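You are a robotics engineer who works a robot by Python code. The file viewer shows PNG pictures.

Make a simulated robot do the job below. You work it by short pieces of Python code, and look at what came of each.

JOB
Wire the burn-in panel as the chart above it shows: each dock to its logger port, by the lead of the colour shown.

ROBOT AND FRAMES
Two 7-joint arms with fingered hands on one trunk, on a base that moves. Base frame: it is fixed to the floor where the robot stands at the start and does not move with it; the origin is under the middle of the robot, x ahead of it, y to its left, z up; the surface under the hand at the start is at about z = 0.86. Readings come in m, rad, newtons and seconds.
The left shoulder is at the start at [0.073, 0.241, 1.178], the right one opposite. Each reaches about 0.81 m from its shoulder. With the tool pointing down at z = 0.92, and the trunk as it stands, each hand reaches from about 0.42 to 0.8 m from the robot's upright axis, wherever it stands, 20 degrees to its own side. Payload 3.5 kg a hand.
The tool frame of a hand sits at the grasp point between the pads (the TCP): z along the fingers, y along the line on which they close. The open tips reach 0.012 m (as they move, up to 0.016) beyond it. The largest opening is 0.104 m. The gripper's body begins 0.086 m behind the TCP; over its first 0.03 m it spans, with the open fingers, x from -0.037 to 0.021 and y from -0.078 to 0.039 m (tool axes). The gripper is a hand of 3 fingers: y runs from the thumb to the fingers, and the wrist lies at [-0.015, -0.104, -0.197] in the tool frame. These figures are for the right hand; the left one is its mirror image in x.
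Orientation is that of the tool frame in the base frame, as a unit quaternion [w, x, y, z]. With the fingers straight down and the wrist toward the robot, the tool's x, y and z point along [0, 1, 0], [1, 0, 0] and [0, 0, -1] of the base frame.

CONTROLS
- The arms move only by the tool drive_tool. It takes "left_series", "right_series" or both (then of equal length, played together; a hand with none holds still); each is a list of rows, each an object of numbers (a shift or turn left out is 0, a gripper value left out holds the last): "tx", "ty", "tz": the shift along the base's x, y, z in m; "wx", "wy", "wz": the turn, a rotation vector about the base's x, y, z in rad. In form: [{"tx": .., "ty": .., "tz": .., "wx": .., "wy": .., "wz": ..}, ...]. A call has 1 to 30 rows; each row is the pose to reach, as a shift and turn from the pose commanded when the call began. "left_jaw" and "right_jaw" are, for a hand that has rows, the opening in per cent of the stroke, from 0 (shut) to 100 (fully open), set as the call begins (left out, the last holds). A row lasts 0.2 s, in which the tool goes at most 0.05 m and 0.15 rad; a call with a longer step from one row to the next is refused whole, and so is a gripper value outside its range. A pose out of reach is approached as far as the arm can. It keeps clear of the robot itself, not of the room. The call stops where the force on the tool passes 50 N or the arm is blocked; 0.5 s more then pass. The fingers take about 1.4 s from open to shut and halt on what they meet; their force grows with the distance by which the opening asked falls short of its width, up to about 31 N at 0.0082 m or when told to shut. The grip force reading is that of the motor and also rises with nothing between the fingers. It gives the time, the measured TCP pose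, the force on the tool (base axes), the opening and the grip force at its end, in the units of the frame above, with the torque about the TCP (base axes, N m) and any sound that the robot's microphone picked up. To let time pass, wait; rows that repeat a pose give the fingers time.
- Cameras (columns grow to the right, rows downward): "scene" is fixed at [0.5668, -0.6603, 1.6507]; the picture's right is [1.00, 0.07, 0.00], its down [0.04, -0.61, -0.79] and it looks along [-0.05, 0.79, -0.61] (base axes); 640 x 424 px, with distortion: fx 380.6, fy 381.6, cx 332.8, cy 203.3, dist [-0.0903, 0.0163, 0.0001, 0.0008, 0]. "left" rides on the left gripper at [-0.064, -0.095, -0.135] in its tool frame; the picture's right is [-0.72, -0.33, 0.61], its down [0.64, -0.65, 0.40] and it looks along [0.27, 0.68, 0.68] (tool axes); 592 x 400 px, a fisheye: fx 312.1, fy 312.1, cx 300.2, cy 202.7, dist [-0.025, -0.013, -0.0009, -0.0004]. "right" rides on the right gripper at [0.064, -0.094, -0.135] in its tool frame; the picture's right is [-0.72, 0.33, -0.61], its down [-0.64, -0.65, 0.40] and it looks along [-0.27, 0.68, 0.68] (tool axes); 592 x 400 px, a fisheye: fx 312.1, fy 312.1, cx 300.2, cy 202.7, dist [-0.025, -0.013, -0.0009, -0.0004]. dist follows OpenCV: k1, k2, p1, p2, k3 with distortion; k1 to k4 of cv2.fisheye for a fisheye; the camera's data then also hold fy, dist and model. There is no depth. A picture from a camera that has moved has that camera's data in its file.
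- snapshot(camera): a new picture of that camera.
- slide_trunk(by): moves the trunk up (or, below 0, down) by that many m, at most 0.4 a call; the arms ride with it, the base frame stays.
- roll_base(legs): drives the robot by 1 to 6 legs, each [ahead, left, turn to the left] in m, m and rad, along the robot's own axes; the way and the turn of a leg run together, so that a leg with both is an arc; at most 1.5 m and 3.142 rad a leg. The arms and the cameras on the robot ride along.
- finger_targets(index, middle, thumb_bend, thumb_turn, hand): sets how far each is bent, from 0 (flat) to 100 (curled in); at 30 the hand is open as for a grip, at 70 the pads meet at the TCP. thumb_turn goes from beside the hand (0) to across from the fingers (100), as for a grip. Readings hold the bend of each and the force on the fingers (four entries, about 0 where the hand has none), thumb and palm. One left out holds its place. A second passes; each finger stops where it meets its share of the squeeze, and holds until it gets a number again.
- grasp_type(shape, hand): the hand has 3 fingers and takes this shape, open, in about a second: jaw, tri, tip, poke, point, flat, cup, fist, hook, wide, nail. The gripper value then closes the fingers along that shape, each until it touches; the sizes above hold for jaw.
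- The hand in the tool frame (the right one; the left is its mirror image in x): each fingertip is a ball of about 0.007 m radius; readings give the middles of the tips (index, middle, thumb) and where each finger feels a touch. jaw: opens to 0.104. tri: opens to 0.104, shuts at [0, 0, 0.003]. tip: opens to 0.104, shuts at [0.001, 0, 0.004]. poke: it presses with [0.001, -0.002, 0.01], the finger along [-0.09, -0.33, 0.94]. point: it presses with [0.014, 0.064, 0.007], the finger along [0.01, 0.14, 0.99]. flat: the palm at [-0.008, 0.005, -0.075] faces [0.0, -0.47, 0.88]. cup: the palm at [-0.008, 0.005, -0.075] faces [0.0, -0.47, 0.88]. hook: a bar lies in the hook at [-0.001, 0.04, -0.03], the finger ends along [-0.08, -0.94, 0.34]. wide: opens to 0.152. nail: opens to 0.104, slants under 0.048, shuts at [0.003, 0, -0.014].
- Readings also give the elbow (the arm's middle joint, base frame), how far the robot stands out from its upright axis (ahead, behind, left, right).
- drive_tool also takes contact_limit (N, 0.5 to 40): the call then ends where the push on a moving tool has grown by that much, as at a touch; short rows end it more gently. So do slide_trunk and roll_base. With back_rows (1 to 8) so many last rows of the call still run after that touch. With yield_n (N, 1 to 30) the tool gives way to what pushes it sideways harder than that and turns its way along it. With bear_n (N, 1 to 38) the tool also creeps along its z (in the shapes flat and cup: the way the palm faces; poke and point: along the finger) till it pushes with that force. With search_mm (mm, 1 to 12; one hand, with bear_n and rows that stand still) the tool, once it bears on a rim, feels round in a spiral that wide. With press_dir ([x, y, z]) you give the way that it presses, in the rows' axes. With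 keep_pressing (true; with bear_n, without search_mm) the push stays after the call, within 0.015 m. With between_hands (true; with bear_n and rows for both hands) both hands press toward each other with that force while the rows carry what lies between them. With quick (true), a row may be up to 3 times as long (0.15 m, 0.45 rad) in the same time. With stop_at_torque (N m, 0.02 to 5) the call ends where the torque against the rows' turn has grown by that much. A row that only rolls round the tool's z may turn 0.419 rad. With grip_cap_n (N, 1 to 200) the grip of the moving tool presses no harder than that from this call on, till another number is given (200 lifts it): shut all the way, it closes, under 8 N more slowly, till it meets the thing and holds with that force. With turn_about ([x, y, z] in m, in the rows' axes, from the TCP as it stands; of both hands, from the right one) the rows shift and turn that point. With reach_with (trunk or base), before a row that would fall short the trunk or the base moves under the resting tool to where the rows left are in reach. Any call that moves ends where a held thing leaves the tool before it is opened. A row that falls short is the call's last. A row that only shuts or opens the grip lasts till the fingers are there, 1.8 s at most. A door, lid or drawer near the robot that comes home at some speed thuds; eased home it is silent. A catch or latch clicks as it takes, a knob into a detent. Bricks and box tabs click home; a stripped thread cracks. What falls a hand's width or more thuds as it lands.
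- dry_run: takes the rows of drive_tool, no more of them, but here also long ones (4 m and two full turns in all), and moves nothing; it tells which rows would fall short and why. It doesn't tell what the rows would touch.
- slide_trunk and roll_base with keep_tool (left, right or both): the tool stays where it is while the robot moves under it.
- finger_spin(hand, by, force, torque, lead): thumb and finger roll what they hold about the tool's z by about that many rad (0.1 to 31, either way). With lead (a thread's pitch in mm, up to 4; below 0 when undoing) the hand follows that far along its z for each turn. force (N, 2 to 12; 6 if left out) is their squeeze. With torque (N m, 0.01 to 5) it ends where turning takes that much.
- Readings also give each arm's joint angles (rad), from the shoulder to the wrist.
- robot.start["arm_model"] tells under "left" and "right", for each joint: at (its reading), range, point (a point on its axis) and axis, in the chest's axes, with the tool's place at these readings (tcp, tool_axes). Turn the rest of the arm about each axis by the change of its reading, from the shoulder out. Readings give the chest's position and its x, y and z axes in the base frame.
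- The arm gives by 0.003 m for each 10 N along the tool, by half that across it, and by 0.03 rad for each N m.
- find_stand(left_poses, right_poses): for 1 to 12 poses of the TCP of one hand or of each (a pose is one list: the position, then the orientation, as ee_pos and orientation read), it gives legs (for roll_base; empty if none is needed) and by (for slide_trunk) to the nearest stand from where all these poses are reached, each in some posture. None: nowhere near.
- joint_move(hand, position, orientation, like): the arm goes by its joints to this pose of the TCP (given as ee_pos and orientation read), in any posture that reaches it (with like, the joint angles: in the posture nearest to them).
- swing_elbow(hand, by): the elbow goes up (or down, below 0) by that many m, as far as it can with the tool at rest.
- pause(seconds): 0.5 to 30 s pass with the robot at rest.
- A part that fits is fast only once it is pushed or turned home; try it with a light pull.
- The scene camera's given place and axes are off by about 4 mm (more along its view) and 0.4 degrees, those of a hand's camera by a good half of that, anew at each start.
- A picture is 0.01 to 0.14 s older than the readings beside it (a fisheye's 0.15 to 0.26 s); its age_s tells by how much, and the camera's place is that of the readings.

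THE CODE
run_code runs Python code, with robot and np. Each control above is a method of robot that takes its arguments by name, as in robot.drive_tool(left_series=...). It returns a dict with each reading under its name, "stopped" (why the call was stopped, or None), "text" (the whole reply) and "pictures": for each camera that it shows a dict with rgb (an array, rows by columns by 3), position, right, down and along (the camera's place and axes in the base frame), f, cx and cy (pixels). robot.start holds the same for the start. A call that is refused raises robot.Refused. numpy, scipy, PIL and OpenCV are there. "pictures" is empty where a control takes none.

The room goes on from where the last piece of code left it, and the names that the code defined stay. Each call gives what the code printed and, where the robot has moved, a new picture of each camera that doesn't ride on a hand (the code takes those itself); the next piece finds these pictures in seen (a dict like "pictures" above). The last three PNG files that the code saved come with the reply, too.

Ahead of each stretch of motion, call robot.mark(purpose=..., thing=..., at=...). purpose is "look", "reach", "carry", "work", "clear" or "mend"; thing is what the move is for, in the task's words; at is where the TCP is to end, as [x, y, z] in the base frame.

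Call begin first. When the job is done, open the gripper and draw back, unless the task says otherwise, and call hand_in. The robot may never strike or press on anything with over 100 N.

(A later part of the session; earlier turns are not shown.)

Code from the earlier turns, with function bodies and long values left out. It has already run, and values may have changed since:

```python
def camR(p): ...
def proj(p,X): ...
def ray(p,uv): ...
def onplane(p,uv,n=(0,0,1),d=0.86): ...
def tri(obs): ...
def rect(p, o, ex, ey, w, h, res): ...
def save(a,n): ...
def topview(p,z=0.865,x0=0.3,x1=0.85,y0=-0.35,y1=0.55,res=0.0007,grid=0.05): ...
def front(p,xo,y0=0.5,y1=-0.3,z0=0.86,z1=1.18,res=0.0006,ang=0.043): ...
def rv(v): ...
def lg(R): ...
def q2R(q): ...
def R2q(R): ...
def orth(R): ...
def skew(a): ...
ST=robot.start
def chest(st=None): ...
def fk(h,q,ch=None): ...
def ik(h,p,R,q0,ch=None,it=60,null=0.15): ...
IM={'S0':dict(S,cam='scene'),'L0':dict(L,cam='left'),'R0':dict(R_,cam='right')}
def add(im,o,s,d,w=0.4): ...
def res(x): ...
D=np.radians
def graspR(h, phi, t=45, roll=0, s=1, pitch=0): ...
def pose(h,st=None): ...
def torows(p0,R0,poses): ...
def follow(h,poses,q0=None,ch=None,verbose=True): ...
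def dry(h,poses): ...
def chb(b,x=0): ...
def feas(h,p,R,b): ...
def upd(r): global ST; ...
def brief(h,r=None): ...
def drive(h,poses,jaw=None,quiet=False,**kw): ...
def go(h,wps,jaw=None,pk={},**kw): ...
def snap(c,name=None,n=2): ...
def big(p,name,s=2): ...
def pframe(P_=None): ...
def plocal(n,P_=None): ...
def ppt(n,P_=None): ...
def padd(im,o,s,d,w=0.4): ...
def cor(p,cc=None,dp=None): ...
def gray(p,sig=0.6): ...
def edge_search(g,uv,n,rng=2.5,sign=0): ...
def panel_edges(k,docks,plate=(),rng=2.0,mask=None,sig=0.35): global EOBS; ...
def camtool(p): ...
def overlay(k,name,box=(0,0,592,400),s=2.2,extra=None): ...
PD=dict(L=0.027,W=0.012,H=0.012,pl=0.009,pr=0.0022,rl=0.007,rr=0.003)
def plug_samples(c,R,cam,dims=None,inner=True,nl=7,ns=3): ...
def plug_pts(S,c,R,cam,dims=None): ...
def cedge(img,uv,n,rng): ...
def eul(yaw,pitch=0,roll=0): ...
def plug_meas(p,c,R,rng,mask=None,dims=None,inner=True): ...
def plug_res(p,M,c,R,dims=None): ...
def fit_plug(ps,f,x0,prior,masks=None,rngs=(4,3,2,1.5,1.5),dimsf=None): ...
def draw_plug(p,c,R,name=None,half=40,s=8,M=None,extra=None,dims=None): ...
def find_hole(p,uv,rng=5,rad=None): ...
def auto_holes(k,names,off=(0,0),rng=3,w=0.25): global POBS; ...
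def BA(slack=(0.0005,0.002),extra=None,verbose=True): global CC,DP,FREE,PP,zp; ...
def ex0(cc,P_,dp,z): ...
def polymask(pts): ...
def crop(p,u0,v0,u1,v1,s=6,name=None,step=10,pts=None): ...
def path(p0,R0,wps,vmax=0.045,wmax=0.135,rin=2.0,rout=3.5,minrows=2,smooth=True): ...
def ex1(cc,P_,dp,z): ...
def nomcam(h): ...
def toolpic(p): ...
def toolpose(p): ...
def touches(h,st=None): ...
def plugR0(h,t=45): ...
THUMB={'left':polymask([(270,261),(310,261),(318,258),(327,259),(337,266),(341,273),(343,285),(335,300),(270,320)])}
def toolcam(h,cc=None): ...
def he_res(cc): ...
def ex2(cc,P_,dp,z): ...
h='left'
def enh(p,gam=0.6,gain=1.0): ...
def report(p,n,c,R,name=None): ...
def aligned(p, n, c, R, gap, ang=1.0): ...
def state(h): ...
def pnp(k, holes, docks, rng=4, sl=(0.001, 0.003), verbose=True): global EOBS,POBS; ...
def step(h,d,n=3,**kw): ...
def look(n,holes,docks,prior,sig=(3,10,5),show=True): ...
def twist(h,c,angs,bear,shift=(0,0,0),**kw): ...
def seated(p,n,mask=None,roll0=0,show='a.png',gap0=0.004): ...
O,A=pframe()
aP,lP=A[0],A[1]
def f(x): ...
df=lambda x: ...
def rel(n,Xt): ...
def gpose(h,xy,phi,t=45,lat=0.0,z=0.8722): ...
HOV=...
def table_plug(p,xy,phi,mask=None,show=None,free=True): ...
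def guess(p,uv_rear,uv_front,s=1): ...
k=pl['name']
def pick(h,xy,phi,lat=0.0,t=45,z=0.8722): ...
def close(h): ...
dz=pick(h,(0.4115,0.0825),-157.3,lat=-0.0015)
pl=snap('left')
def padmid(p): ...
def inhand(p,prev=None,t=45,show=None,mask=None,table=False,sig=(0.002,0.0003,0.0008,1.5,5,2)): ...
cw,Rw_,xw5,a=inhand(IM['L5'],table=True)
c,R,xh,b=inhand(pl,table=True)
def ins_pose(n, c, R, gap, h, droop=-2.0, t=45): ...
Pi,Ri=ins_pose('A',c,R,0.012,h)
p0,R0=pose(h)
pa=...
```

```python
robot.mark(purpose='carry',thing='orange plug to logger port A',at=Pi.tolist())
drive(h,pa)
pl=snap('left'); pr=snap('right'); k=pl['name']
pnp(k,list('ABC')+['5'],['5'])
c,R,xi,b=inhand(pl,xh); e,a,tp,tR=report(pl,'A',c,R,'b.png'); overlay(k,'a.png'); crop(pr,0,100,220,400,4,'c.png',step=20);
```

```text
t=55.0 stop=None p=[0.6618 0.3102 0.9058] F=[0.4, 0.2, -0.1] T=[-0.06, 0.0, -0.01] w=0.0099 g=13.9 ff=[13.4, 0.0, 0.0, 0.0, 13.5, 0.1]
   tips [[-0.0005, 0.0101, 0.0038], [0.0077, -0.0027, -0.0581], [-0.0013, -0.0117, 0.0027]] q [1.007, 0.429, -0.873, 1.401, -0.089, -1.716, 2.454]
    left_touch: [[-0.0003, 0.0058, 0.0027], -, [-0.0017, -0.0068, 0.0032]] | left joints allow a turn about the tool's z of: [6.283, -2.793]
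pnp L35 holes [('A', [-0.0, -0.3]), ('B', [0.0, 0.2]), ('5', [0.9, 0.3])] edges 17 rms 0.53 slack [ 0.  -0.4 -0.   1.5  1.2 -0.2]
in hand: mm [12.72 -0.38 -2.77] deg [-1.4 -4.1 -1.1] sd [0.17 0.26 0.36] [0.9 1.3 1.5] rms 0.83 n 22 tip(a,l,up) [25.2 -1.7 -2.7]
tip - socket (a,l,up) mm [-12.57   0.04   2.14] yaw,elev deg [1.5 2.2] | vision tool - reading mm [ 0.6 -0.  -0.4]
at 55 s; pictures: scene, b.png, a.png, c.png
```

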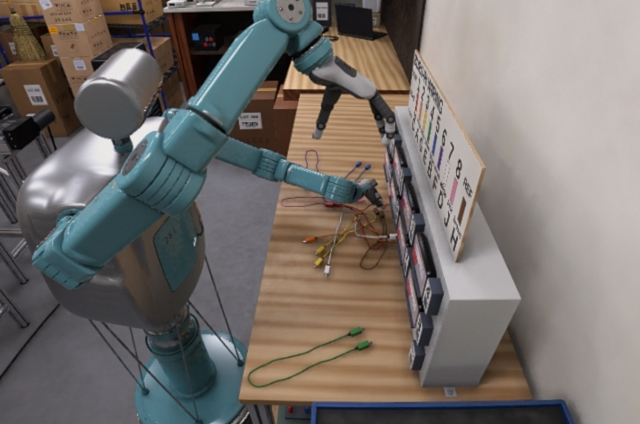

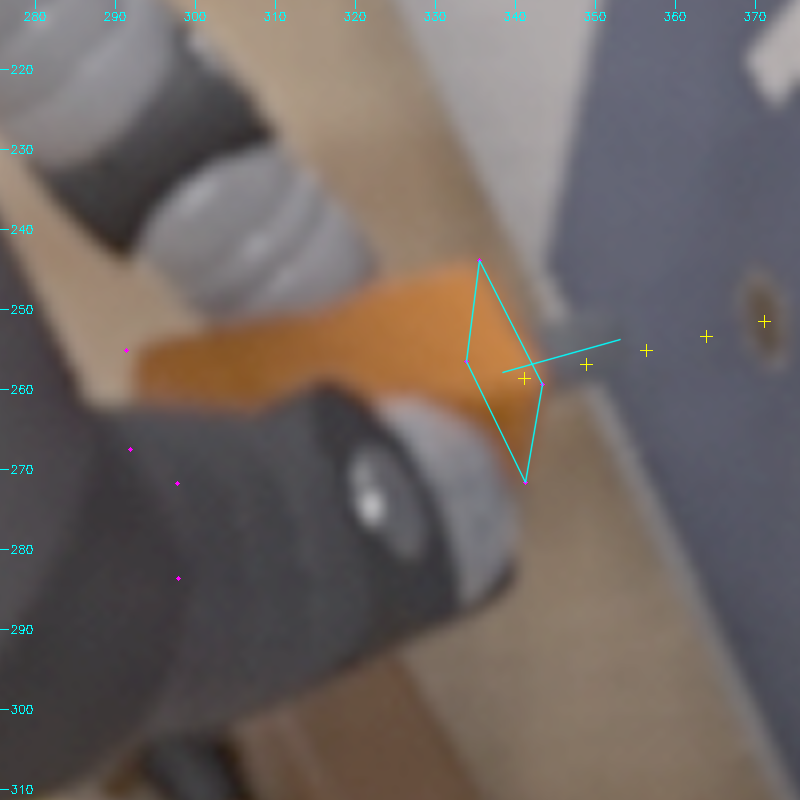

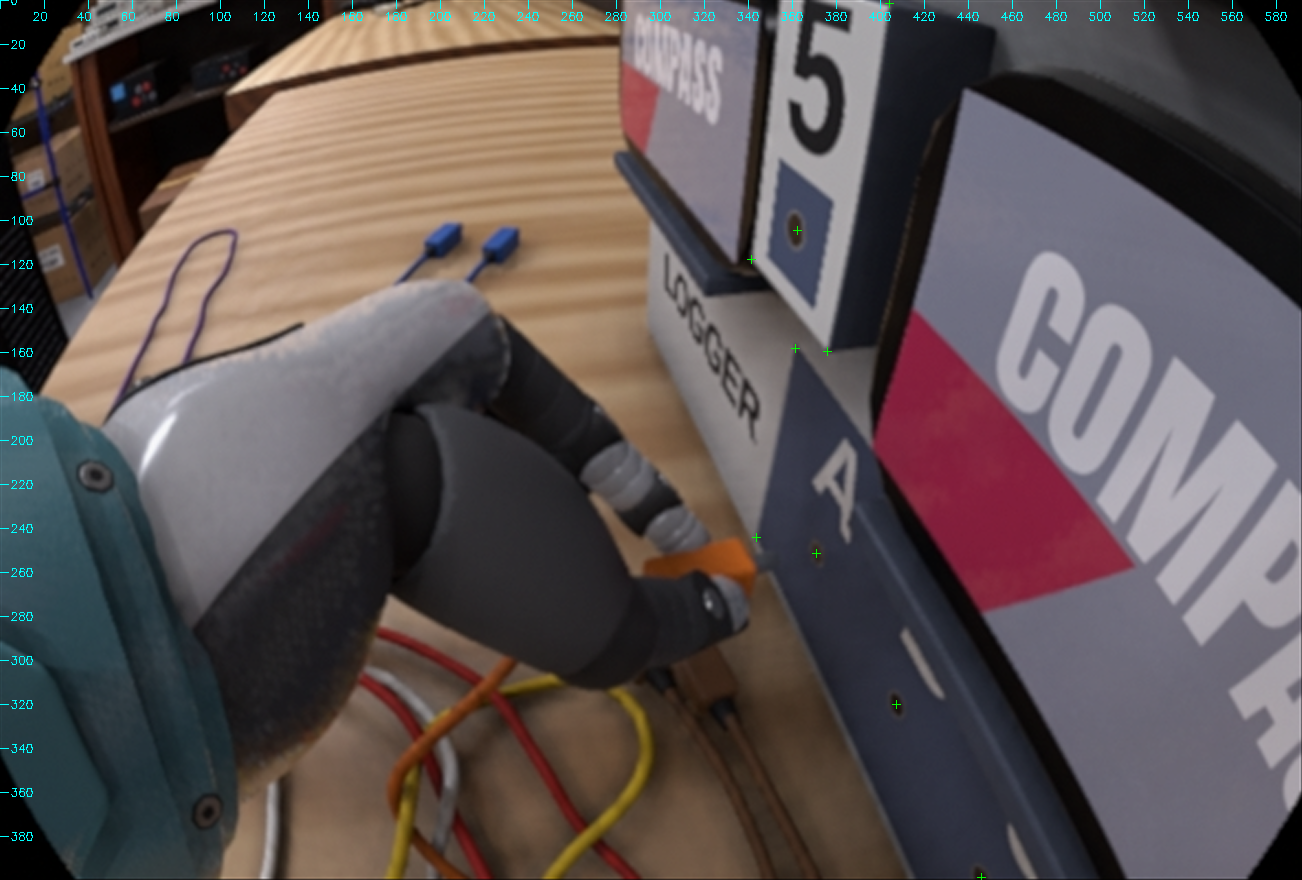

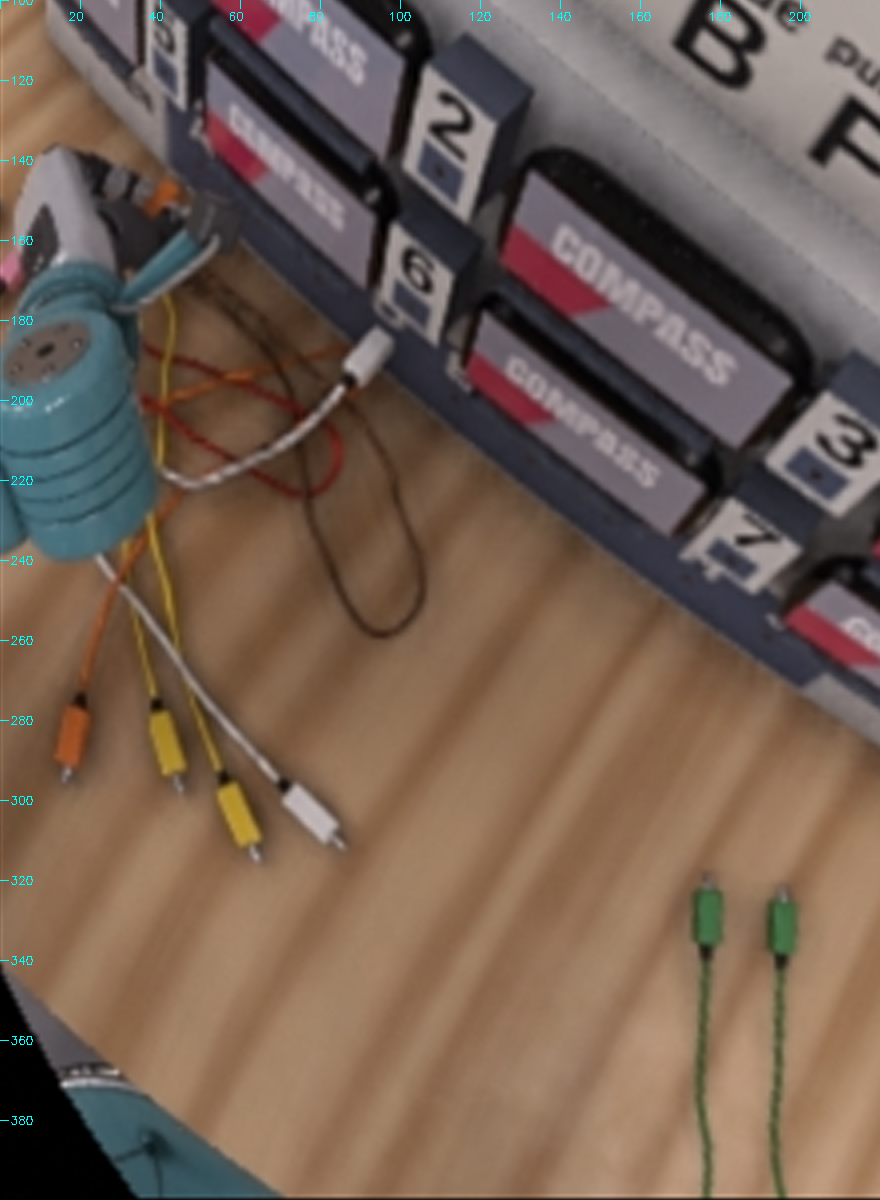

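```python
def aligned(p,n,c,R,gap):
    h=p['cam']; O,A=pframe(); tp,tR=toolpose(cor(p)); p0,R0=pose(h)
    tipT=c+R[:,0]*PD['pl']; dR=A.T@(tR@R).T
    dp=(ppt(n)-A[0]*gap-dR@tR@tipT)-tp
    return p0+dp,dR@R0
Pa,Ra=aligned(pl,'A',c,R,0.003); Pz=Pa+0.003*aP; print(np.degrees(lg(Ra@pose(h)[1].T)),Pa-pose(h)[0])
robot.mark(purpose='work',thing='orange plug into logger port A',at=(Pz+0.0095*aP).tolist())
p0,R0=pose(h)
pa=path(p0,R0,[(Pa,Ra)],vmax=0.003,wmax=0.02,rin=0,rout=0)+[(Pa+aP*0.002*i,Ra) for i in range(1,12)]
drive(h,pa,contact_limit=14)
print('depth',(pose(h)[0]-Pz)@A.T)
def look(n,holes,docks,prev,show=True):
    p=snap(h); k=p['name']; pnp(k,holes,docks,rng=4)
    c,R,x,b=inhand(p,prev,sig=(0.003,0.0004,0.001,3,6,4))
    e,a,tp,tR=report(p,n,c,R,'a.png' if show else None)
    return p,c,R,x,e
pl,c2,R2,x2,e=look('A',['B','5'],['5'],xi)
```

```text
[ 0.7554  2.3067 -1.4731] [ 0.0097  0.0011 -0.0011]
t=58.9 stop=stopped in row 15 (left hand): the force on the tool changed by as much as was asked; the commanded pose now lies on the row's line, as far along as the tool got p=[0.6845 0.3122 0.9052] F=[-7.1, -0.6, 1.5] T=[0.0, 0.01, 0.02] w=0.0072 g=31.3 ff=[28.9, 0.1, 0.0, 0.1, 29.6, 0.1]
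   tips [[-0.0005, 0.0101, 0.0038], [0.0077, -0.0027, -0.0581], [0.0008, -0.0106, 0.0026]] q [1.07, 0.375, -0.873, 1.241, -0.079, -1.646, 2.381]
    left_touch: [[-0.0012, 0.0058, 0.0028], -, [0.0, -0.0075, 0.0022]] | left joints allow a turn about the tool's z of: [6.283, -1.396] | heard: snap | stopped in row 15 (left hand): the force on the tool changed by as much as was asked; the commanded pose now lies on the row's line, as far along as the tool got
depth [0.01   0.0001 0.0005]
pnp L37 holes [('B', [-8.5, 11.9]), ('5', [0.9, 1.5])] edges 17 rms 1.22 slack [-1.1 -0.  -0.1  0.   0.7 -1.1]
in hand: mm [ 8.7  -0.28 -2.89] deg [-2.5  0.2 -1.2] sd [0.2  0.35 0.44] [1.6 2.2 3.3] rms 0.94 n 12 tip(a,l,up) [20.3 -1.7 -4.9]
tip - socket (a,l,up) mm [ 5.15  0.3  -1.83] yaw,elev deg [-0.7 -4.8] | vision tool - reading mm [ 0.8  0.1 -0.8]
at 59 s; pictures: scene, a.png
```

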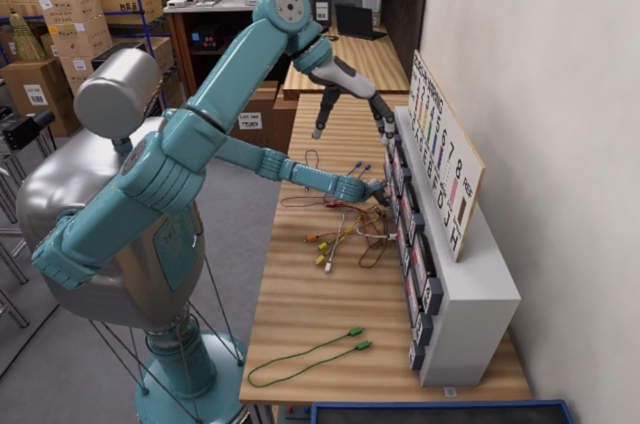

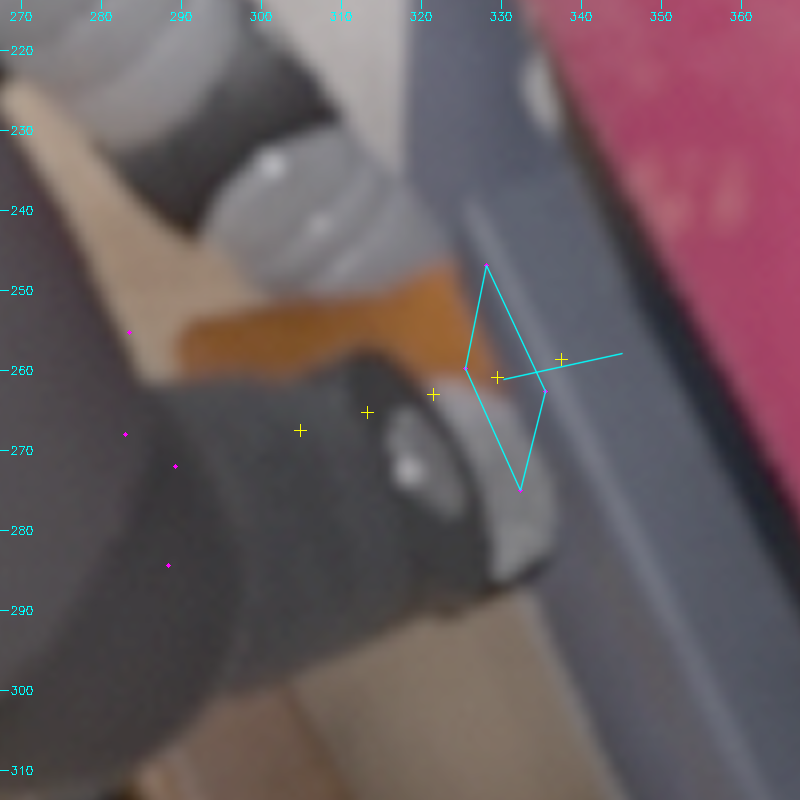

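```python
def pull(h,F=4.0):
    f=-(np.array(ST[h+'_contact_force'])@aP); d=(max(f,0)+F)/2000.
    p0,R0=pose(h); drive(h,[(p0-aP*d*0.5,R0),(p0-aP*d,R0),(p0-aP*d,R0)])
    print('pull: cmd %.1f mm, moved %.1f mm, force along %.1f N'%(d*1e3,(p0-pose(h)[0])@aP*1e3,np.array(ST[h+'_contact_force'])@aP))
pull(h)
pl=snap('left'); crop(enh(pl),270,215,370,295,8,'a.png');
```

```text
t=60.0 stop=None p=[0.6827 0.3116 0.9031] F=[3.4, -0.8, -0.7] T=[0.01, 0.04, -0.02] w=0.0073 g=31.1 ff=[20.3, 0.1, 0.1, 0.1, 21.4, 0.0]
   tips [[-0.0016, 0.01, 0.0039], [0.01, -0.0022, -0.0588], [-0.0027, -0.0122, 0.0025]] q [1.054, 0.386, -0.867, 1.272, -0.08, -1.649, 2.389]
    left_touch: [[-0.002, 0.006, 0.004], -, [-0.0024, -0.0065, 0.0024]] | left joints allow a turn about the tool's z of: [6.283, -1.571]
pull: cmd 5.6 mm, moved 1.8 mm, force along 3.3 N
at 60 s; pictures: scene, a.png
```

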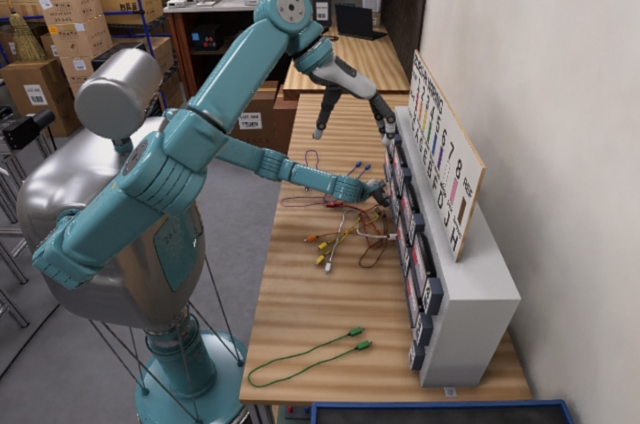

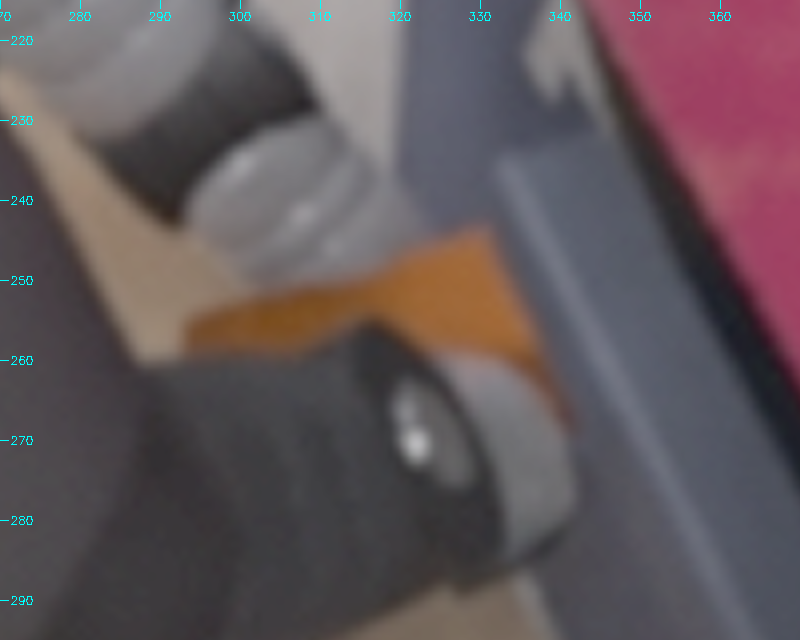

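```python
def release(h,thing,back=0.045,jaw=22):
    p0,R0=pose(h); tgt=p0-back*R0[:,2]
    robot.mark(purpose='clear',thing=thing,at=tgt.tolist())
    pa=[(p0+aP*0.001,R0),(p0+aP*0.001,R0)]+path(p0+aP*0.001,R0,[(tgt,R0)],vmax=0.015,rin=2,rout=2)
    drive(h,pa,jaw=jaw)
release(h,'orange plug in port A')
pl=snap('left'); k=pl['name']; pnp(k,list('ABC')[1:]+['5'],['5']); seated(pl,'A',HOV['left'],0,gap0=0.001); big(pl,'b.png')
```

```text
t=61.9 stop=None p=[0.6524 0.3071 0.9368] F=[-0.2, 0.0, 0.5] T=[-0.02, 0.01, -0.01] w=0.0232 g=0.2 ff=[0.0, 0.1, 0.0, 0.1, 0.0, 0.0]
   tips [[-0.0002, 0.0186, 0.0038], [0.0087, -0.0031, -0.0492], [-0.0002, -0.0199, 0.0033]] q [1.028, 0.447, -0.834, 1.496, -0.07, -1.812, 2.353]
    left joints allow a turn about the tool's z of: [6.283, -2.269]
pnp L39 holes [('B', [0.0, 0.1]), ('5', [0.4, -0.1])] edges 20 rms 0.43 slack [ 0.5  0.5  0.4 -2.   2.  -0.6]
seated A gap,l,up mm [0.88 0.26 0.06] deg [ 1.7 -1.  -2.6] sd [0.25 0.21 0.35] [1.1 1.8 1. ] rms 0.53
at 62 s; pictures: scene, a.png, b.png
```

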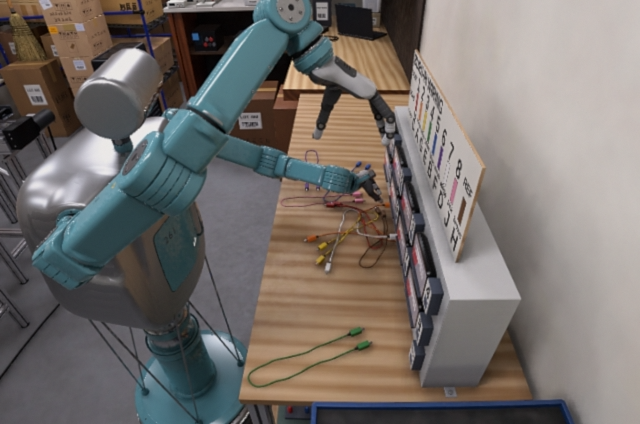

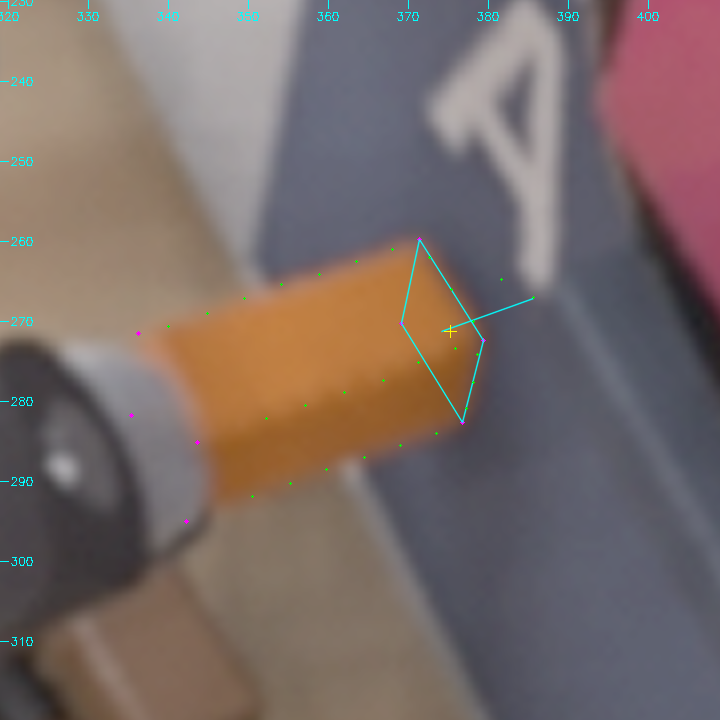

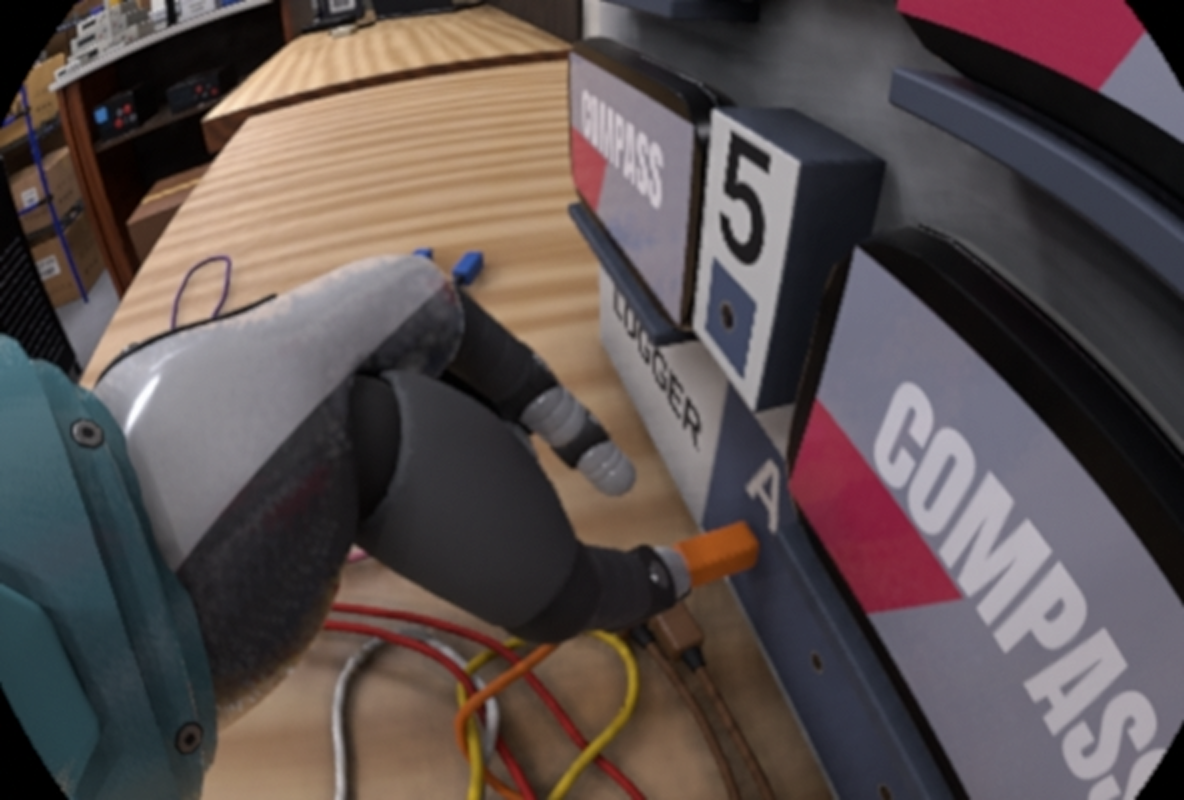

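```python
p0,R0=pose(h); Pk=np.array([0.47,0.45,1.02]); Rk=graspR(h,-85)
robot.mark(purpose='clear',thing='orange plug in port A',at=Pk.tolist())
pa=path(p0,R0,[(p0+[-0.05,0.02,0.04],graspR(h,-12)),(Pk,Rk)]); follow(h,pa); drive(h,pa)
pl=snap('left'); pr=snap('right'); ps=snap('scene')
big(pl,'a.png'); save(topview(cor(pr),z=0.865,x0=0.35,x1=0.75,y0=-0.1,y1=0.45,res=0.0005),'b.png'); save(topview(cor(ps),z=0.865,x0=0.35,x1=0.75,y0=-0.1,y1=0.45,res=0.0005),'c.png')
```

```text
max err 0.0000 min margin 0.23 end q [ 0.14  1.11  0.43  1.58  1.79 -1.28  0.21] elbow [0.099 0.517 1.057]
t=65.4 stop=None p=[0.4699 0.4525 1.0209] F=[0.1, 0.0, -0.9] T=[0.0, 0.02, -0.03] w=0.0232 g=0.1 ff=[0.0, 0.0, 0.0, 0.0, 0.0, 0.0]
   tips [[-0.0002, 0.0186, 0.0038], [0.0094, -0.0043, -0.0475], [-0.0002, -0.0199, 0.0033]] q [-0.251, 2.215, -0.497, 1.571, 0.691, 0.829, 2.063]
    left joints allow a turn about the tool's z of: [1.222, -0.698]
at 65 s; pictures: scene, a.png, b.png, c.png
```

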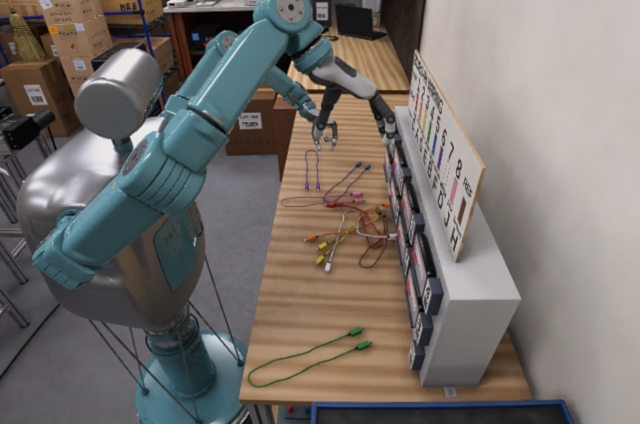

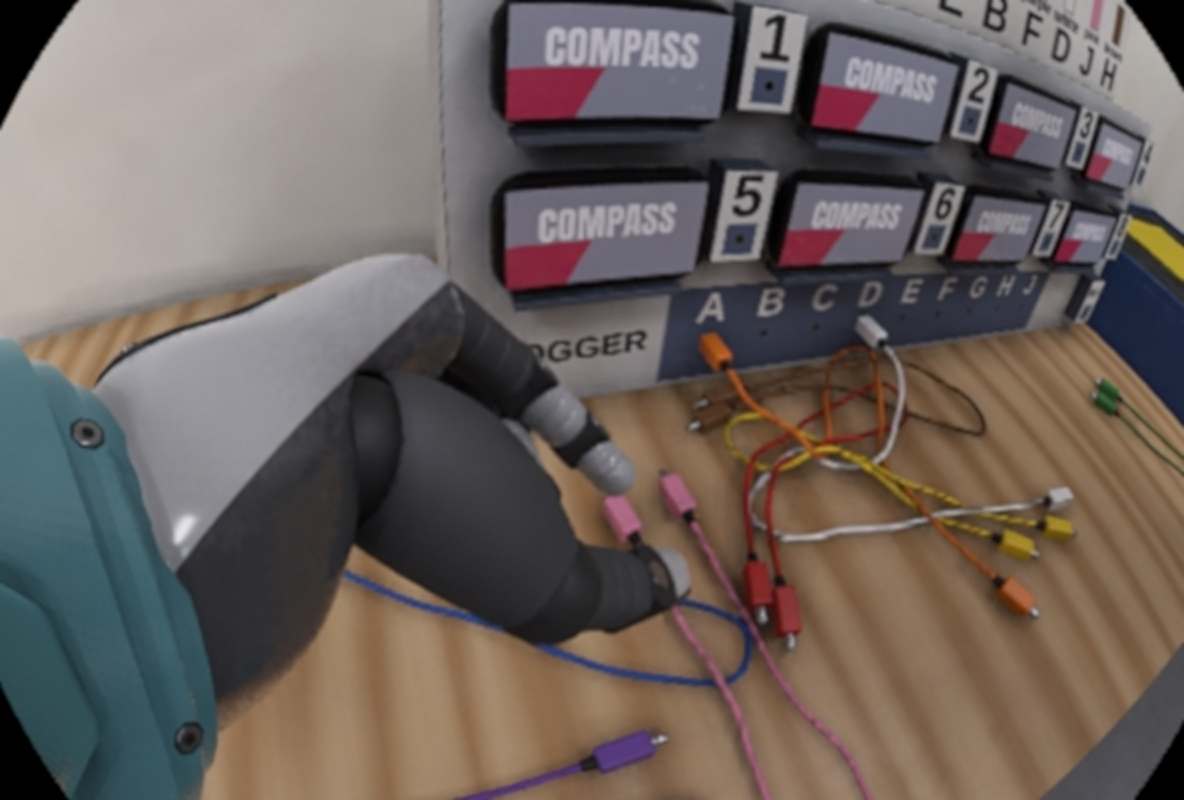

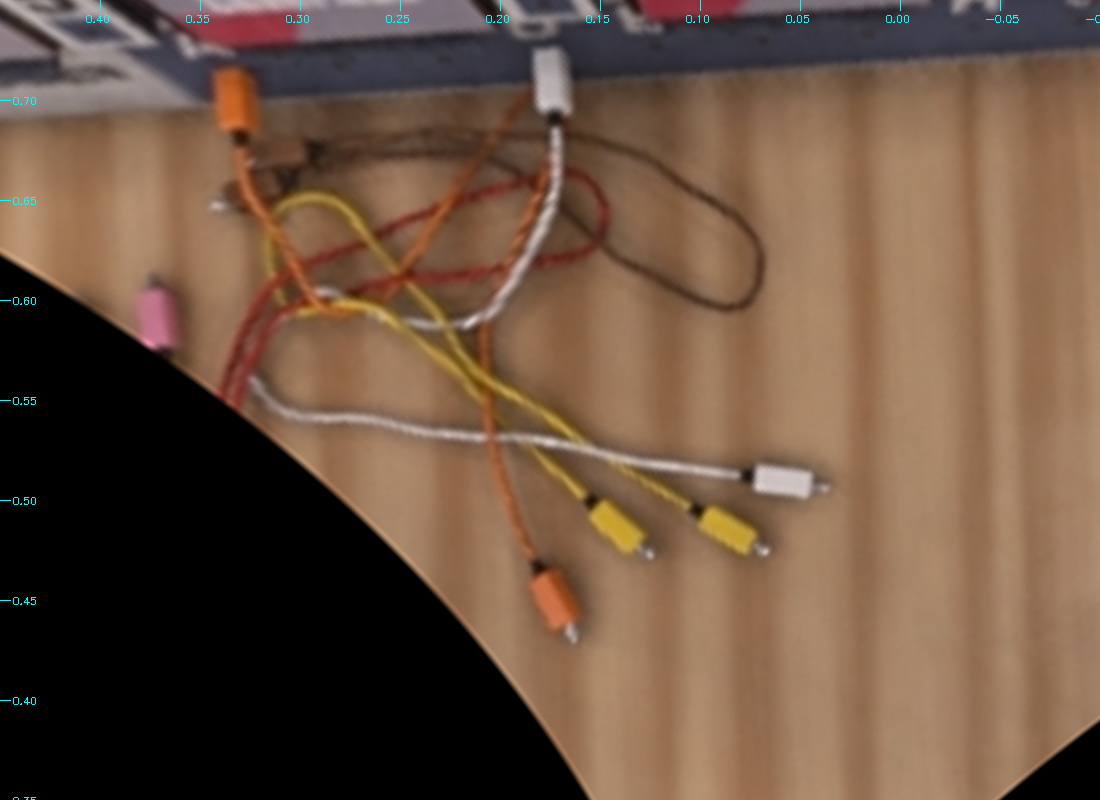

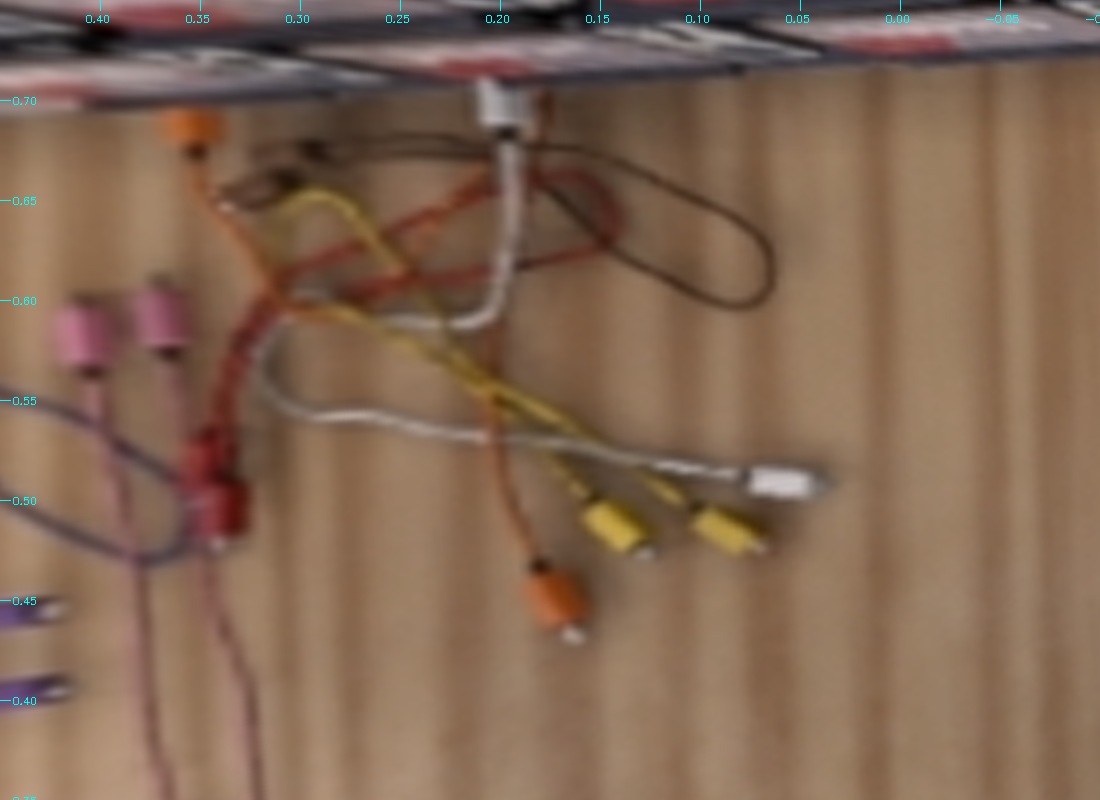

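```python
k=pl['name']; pnp(k,list('BCEFGH')+['5','1','6','2'],['1','5','6','2'])
crop(enh(pl,0.8),335,150,505,330,7,'a.png')
save(topview(enh(cor(pl),0.8),z=0.864,x0=0.42,x1=0.72,y0=0.02,y1=0.42,res=0.0003),'b.png')
crop(enh(IM['L39'],0.8),100,270,420,400,4,'c.png');
```

```text
pnp L40 holes [('B', [0.3, -0.1]), ('C', [0.1, -0.1]), ('E', [0.1, 0.0]), ('F', [0.1, 0.0]), ('G', [-0.0, 0.1]), ('H', [0.0, -0.0]), ('5', [-0.2, 0.1]), ('1', [-0.2, 0.1]), ('6', [-0.3, -0.0]), ('2', [-0.2, -0.0])] edges 78 rms 0.63 slack [-0.4  0.6 -0.1 -3.   1.5 -1. ]
at 65 s; pictures: a.png, b.png, c.png
```

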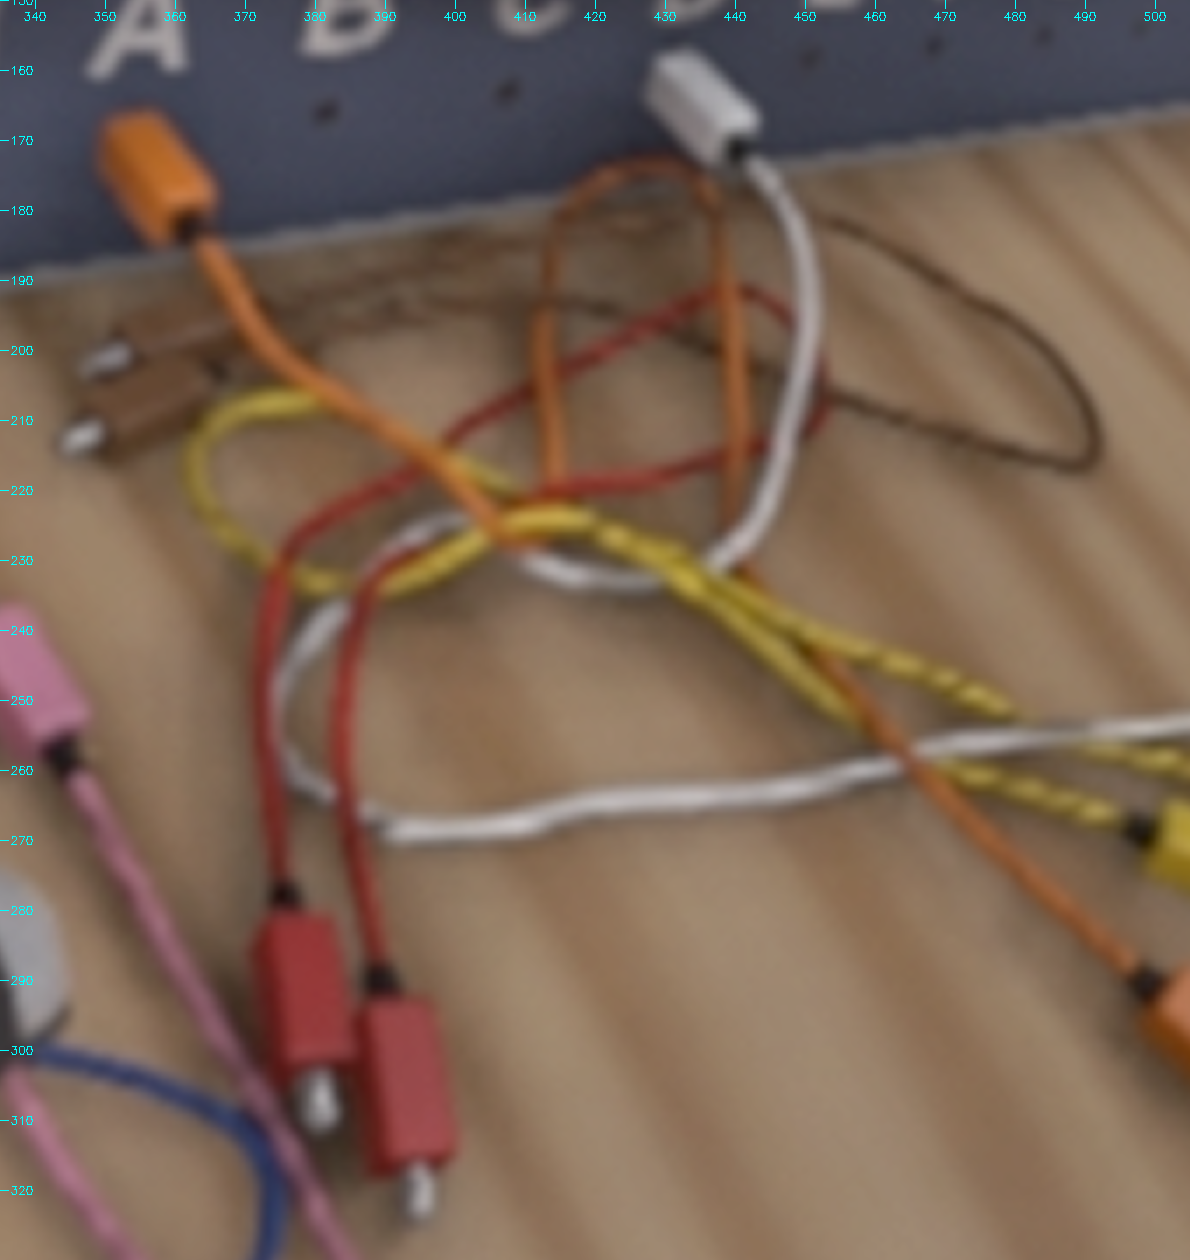

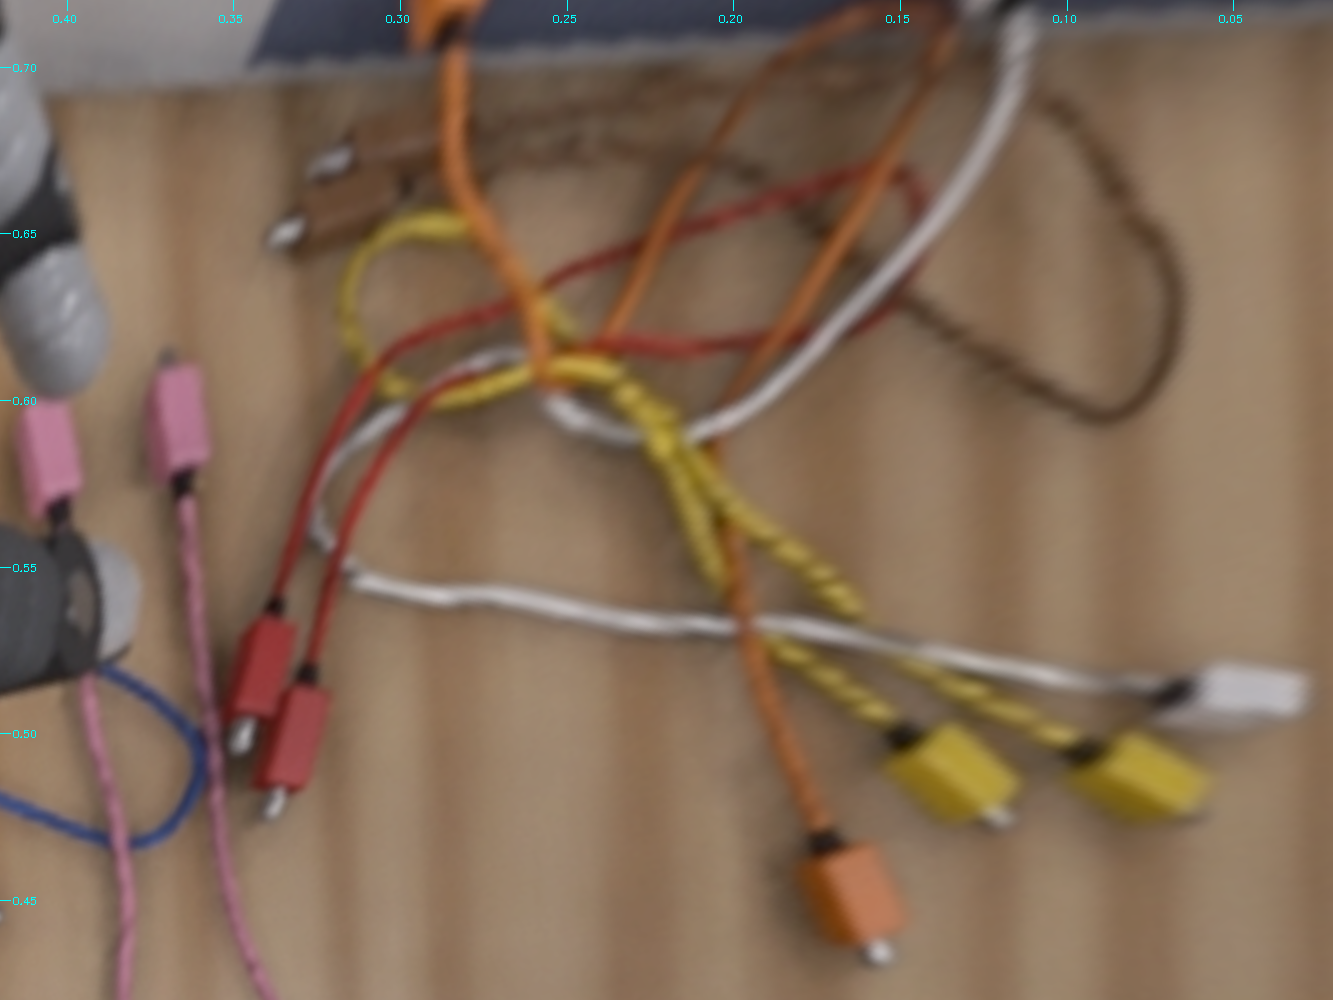

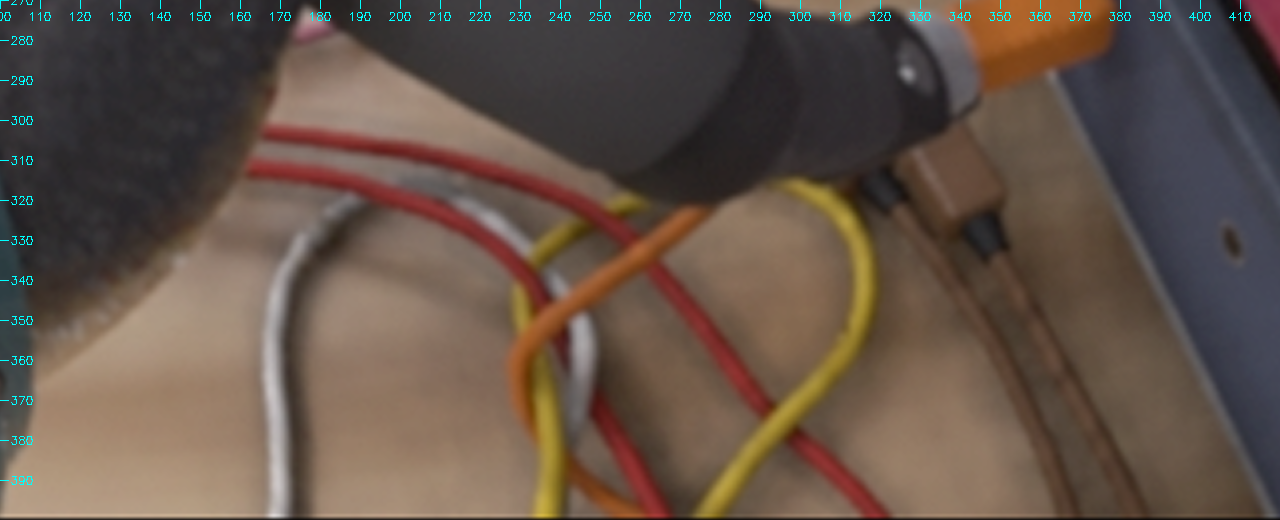

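```python
S_=cor(IM['S0'])
print('box front corners',onplane(S_,[(227,154),(277,154)],d=0.0))
print('base rim',onplane(S_,[(136,405),(247,355),(205,330)],d=0.12))
print('table edge',onplane(S_,[(240,400),(299,94)],d=0.861))
for n,uv in dict(loop_in=(470,205),apex=(492,213),low=(488,216.5),up=(475,193)).items(): print(n,onplane(cor(pl),uv,d=0.863))
```

```text
box front corners [[-0.5167  2.08    0.    ]
 [-0.0864  2.1085  0.    ]]
base rim [[-0.2567 -0.0684  0.12  ]
 [ 0.1404  0.1949  0.12  ]
 [-0.0859  0.3027  0.12  ]]
table edge [[ 0.3565 -0.3251  0.861 ]
 [ 0.2552  1.3067  0.861 ]]
loop_in [0.6284 0.1107 0.863 ]
apex [0.6016 0.0741 0.863 ]
low [0.5962 0.0902 0.863 ]
up [0.6545 0.0756 0.863 ]
at 65 s; pictures: none, as the robot has not moved
```

```python
h='right'
robot.mark(purpose='reach',thing='brown lead, its loop',at=[0.628,0.10,0.873])
r=upd(robot.roll_base(legs=[[0,0.22,0]])); print(r['stopped'],r['robot x, y, heading'],r['chest position']); brief('right'); brief('left')
r=upd(robot.grasp_type(shape='tip',hand='right')); brief('right')
pr=snap('right'); pl=snap('left'); overlay(pr['name'],'a.png'); overlay(pl['name'],'b.png')
```

```text
None [-0.0012, 0.2224, 0.004] [0.0522, 0.2223, 1.1825]
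t=67.6 stop=None p=[0.5626 0.1514 1.3437] F=[0.7, 0.0, 0.0] T=[0.02, 0.04, 0.0] w=0.1037 g=0.0 ff=[0.0, 0.0, 0.0, 0.0, 0.0, 0.0]
   tips [[0.0063, 0.0579, 0.0039], [-0.0113, 0.059, 0.0042], [-0.0002, -0.0585, 0.0019]] q [2.372, 0.124, -1.328, 0.867, -1.724, 1.761, -2.41]
t=67.6 stop=None p=[0.4681 0.6759 1.0209] F=[0.2, -0.1, -0.5] T=[0.0, 0.03, -0.01] w=0.0232 g=0.1 ff=[0.0, 0.1, 0.0, 0.1, 0.1, 0.0]
   tips [[-0.0002, 0.0186, 0.0038], [0.0094, -0.0043, -0.0475], [-0.0002, -0.0199, 0.0033]] q [-0.25, 2.215, -0.497, 1.573, 0.691, 0.827, 2.063]
t=68.5 stop=None p=[0.5621 0.1515 1.3427] F=[0.7, -0.1, -0.4] T=[0.0, -0.01, 0.0] w=0.103 g=0.0 ff=[0.0, 0.0, 0.0, 0.0, 0.1, 0.1]
   tips [[0.0004, 0.0575, 0.0032], [-0.0094, -0.0032, -0.0453], [-0.0002, -0.0585, 0.0019]] q [2.372, 0.124, -1.328, 0.867, -1.724, 1.761, -2.41]
at 69 s; pictures: scene, a.png, b.png
```

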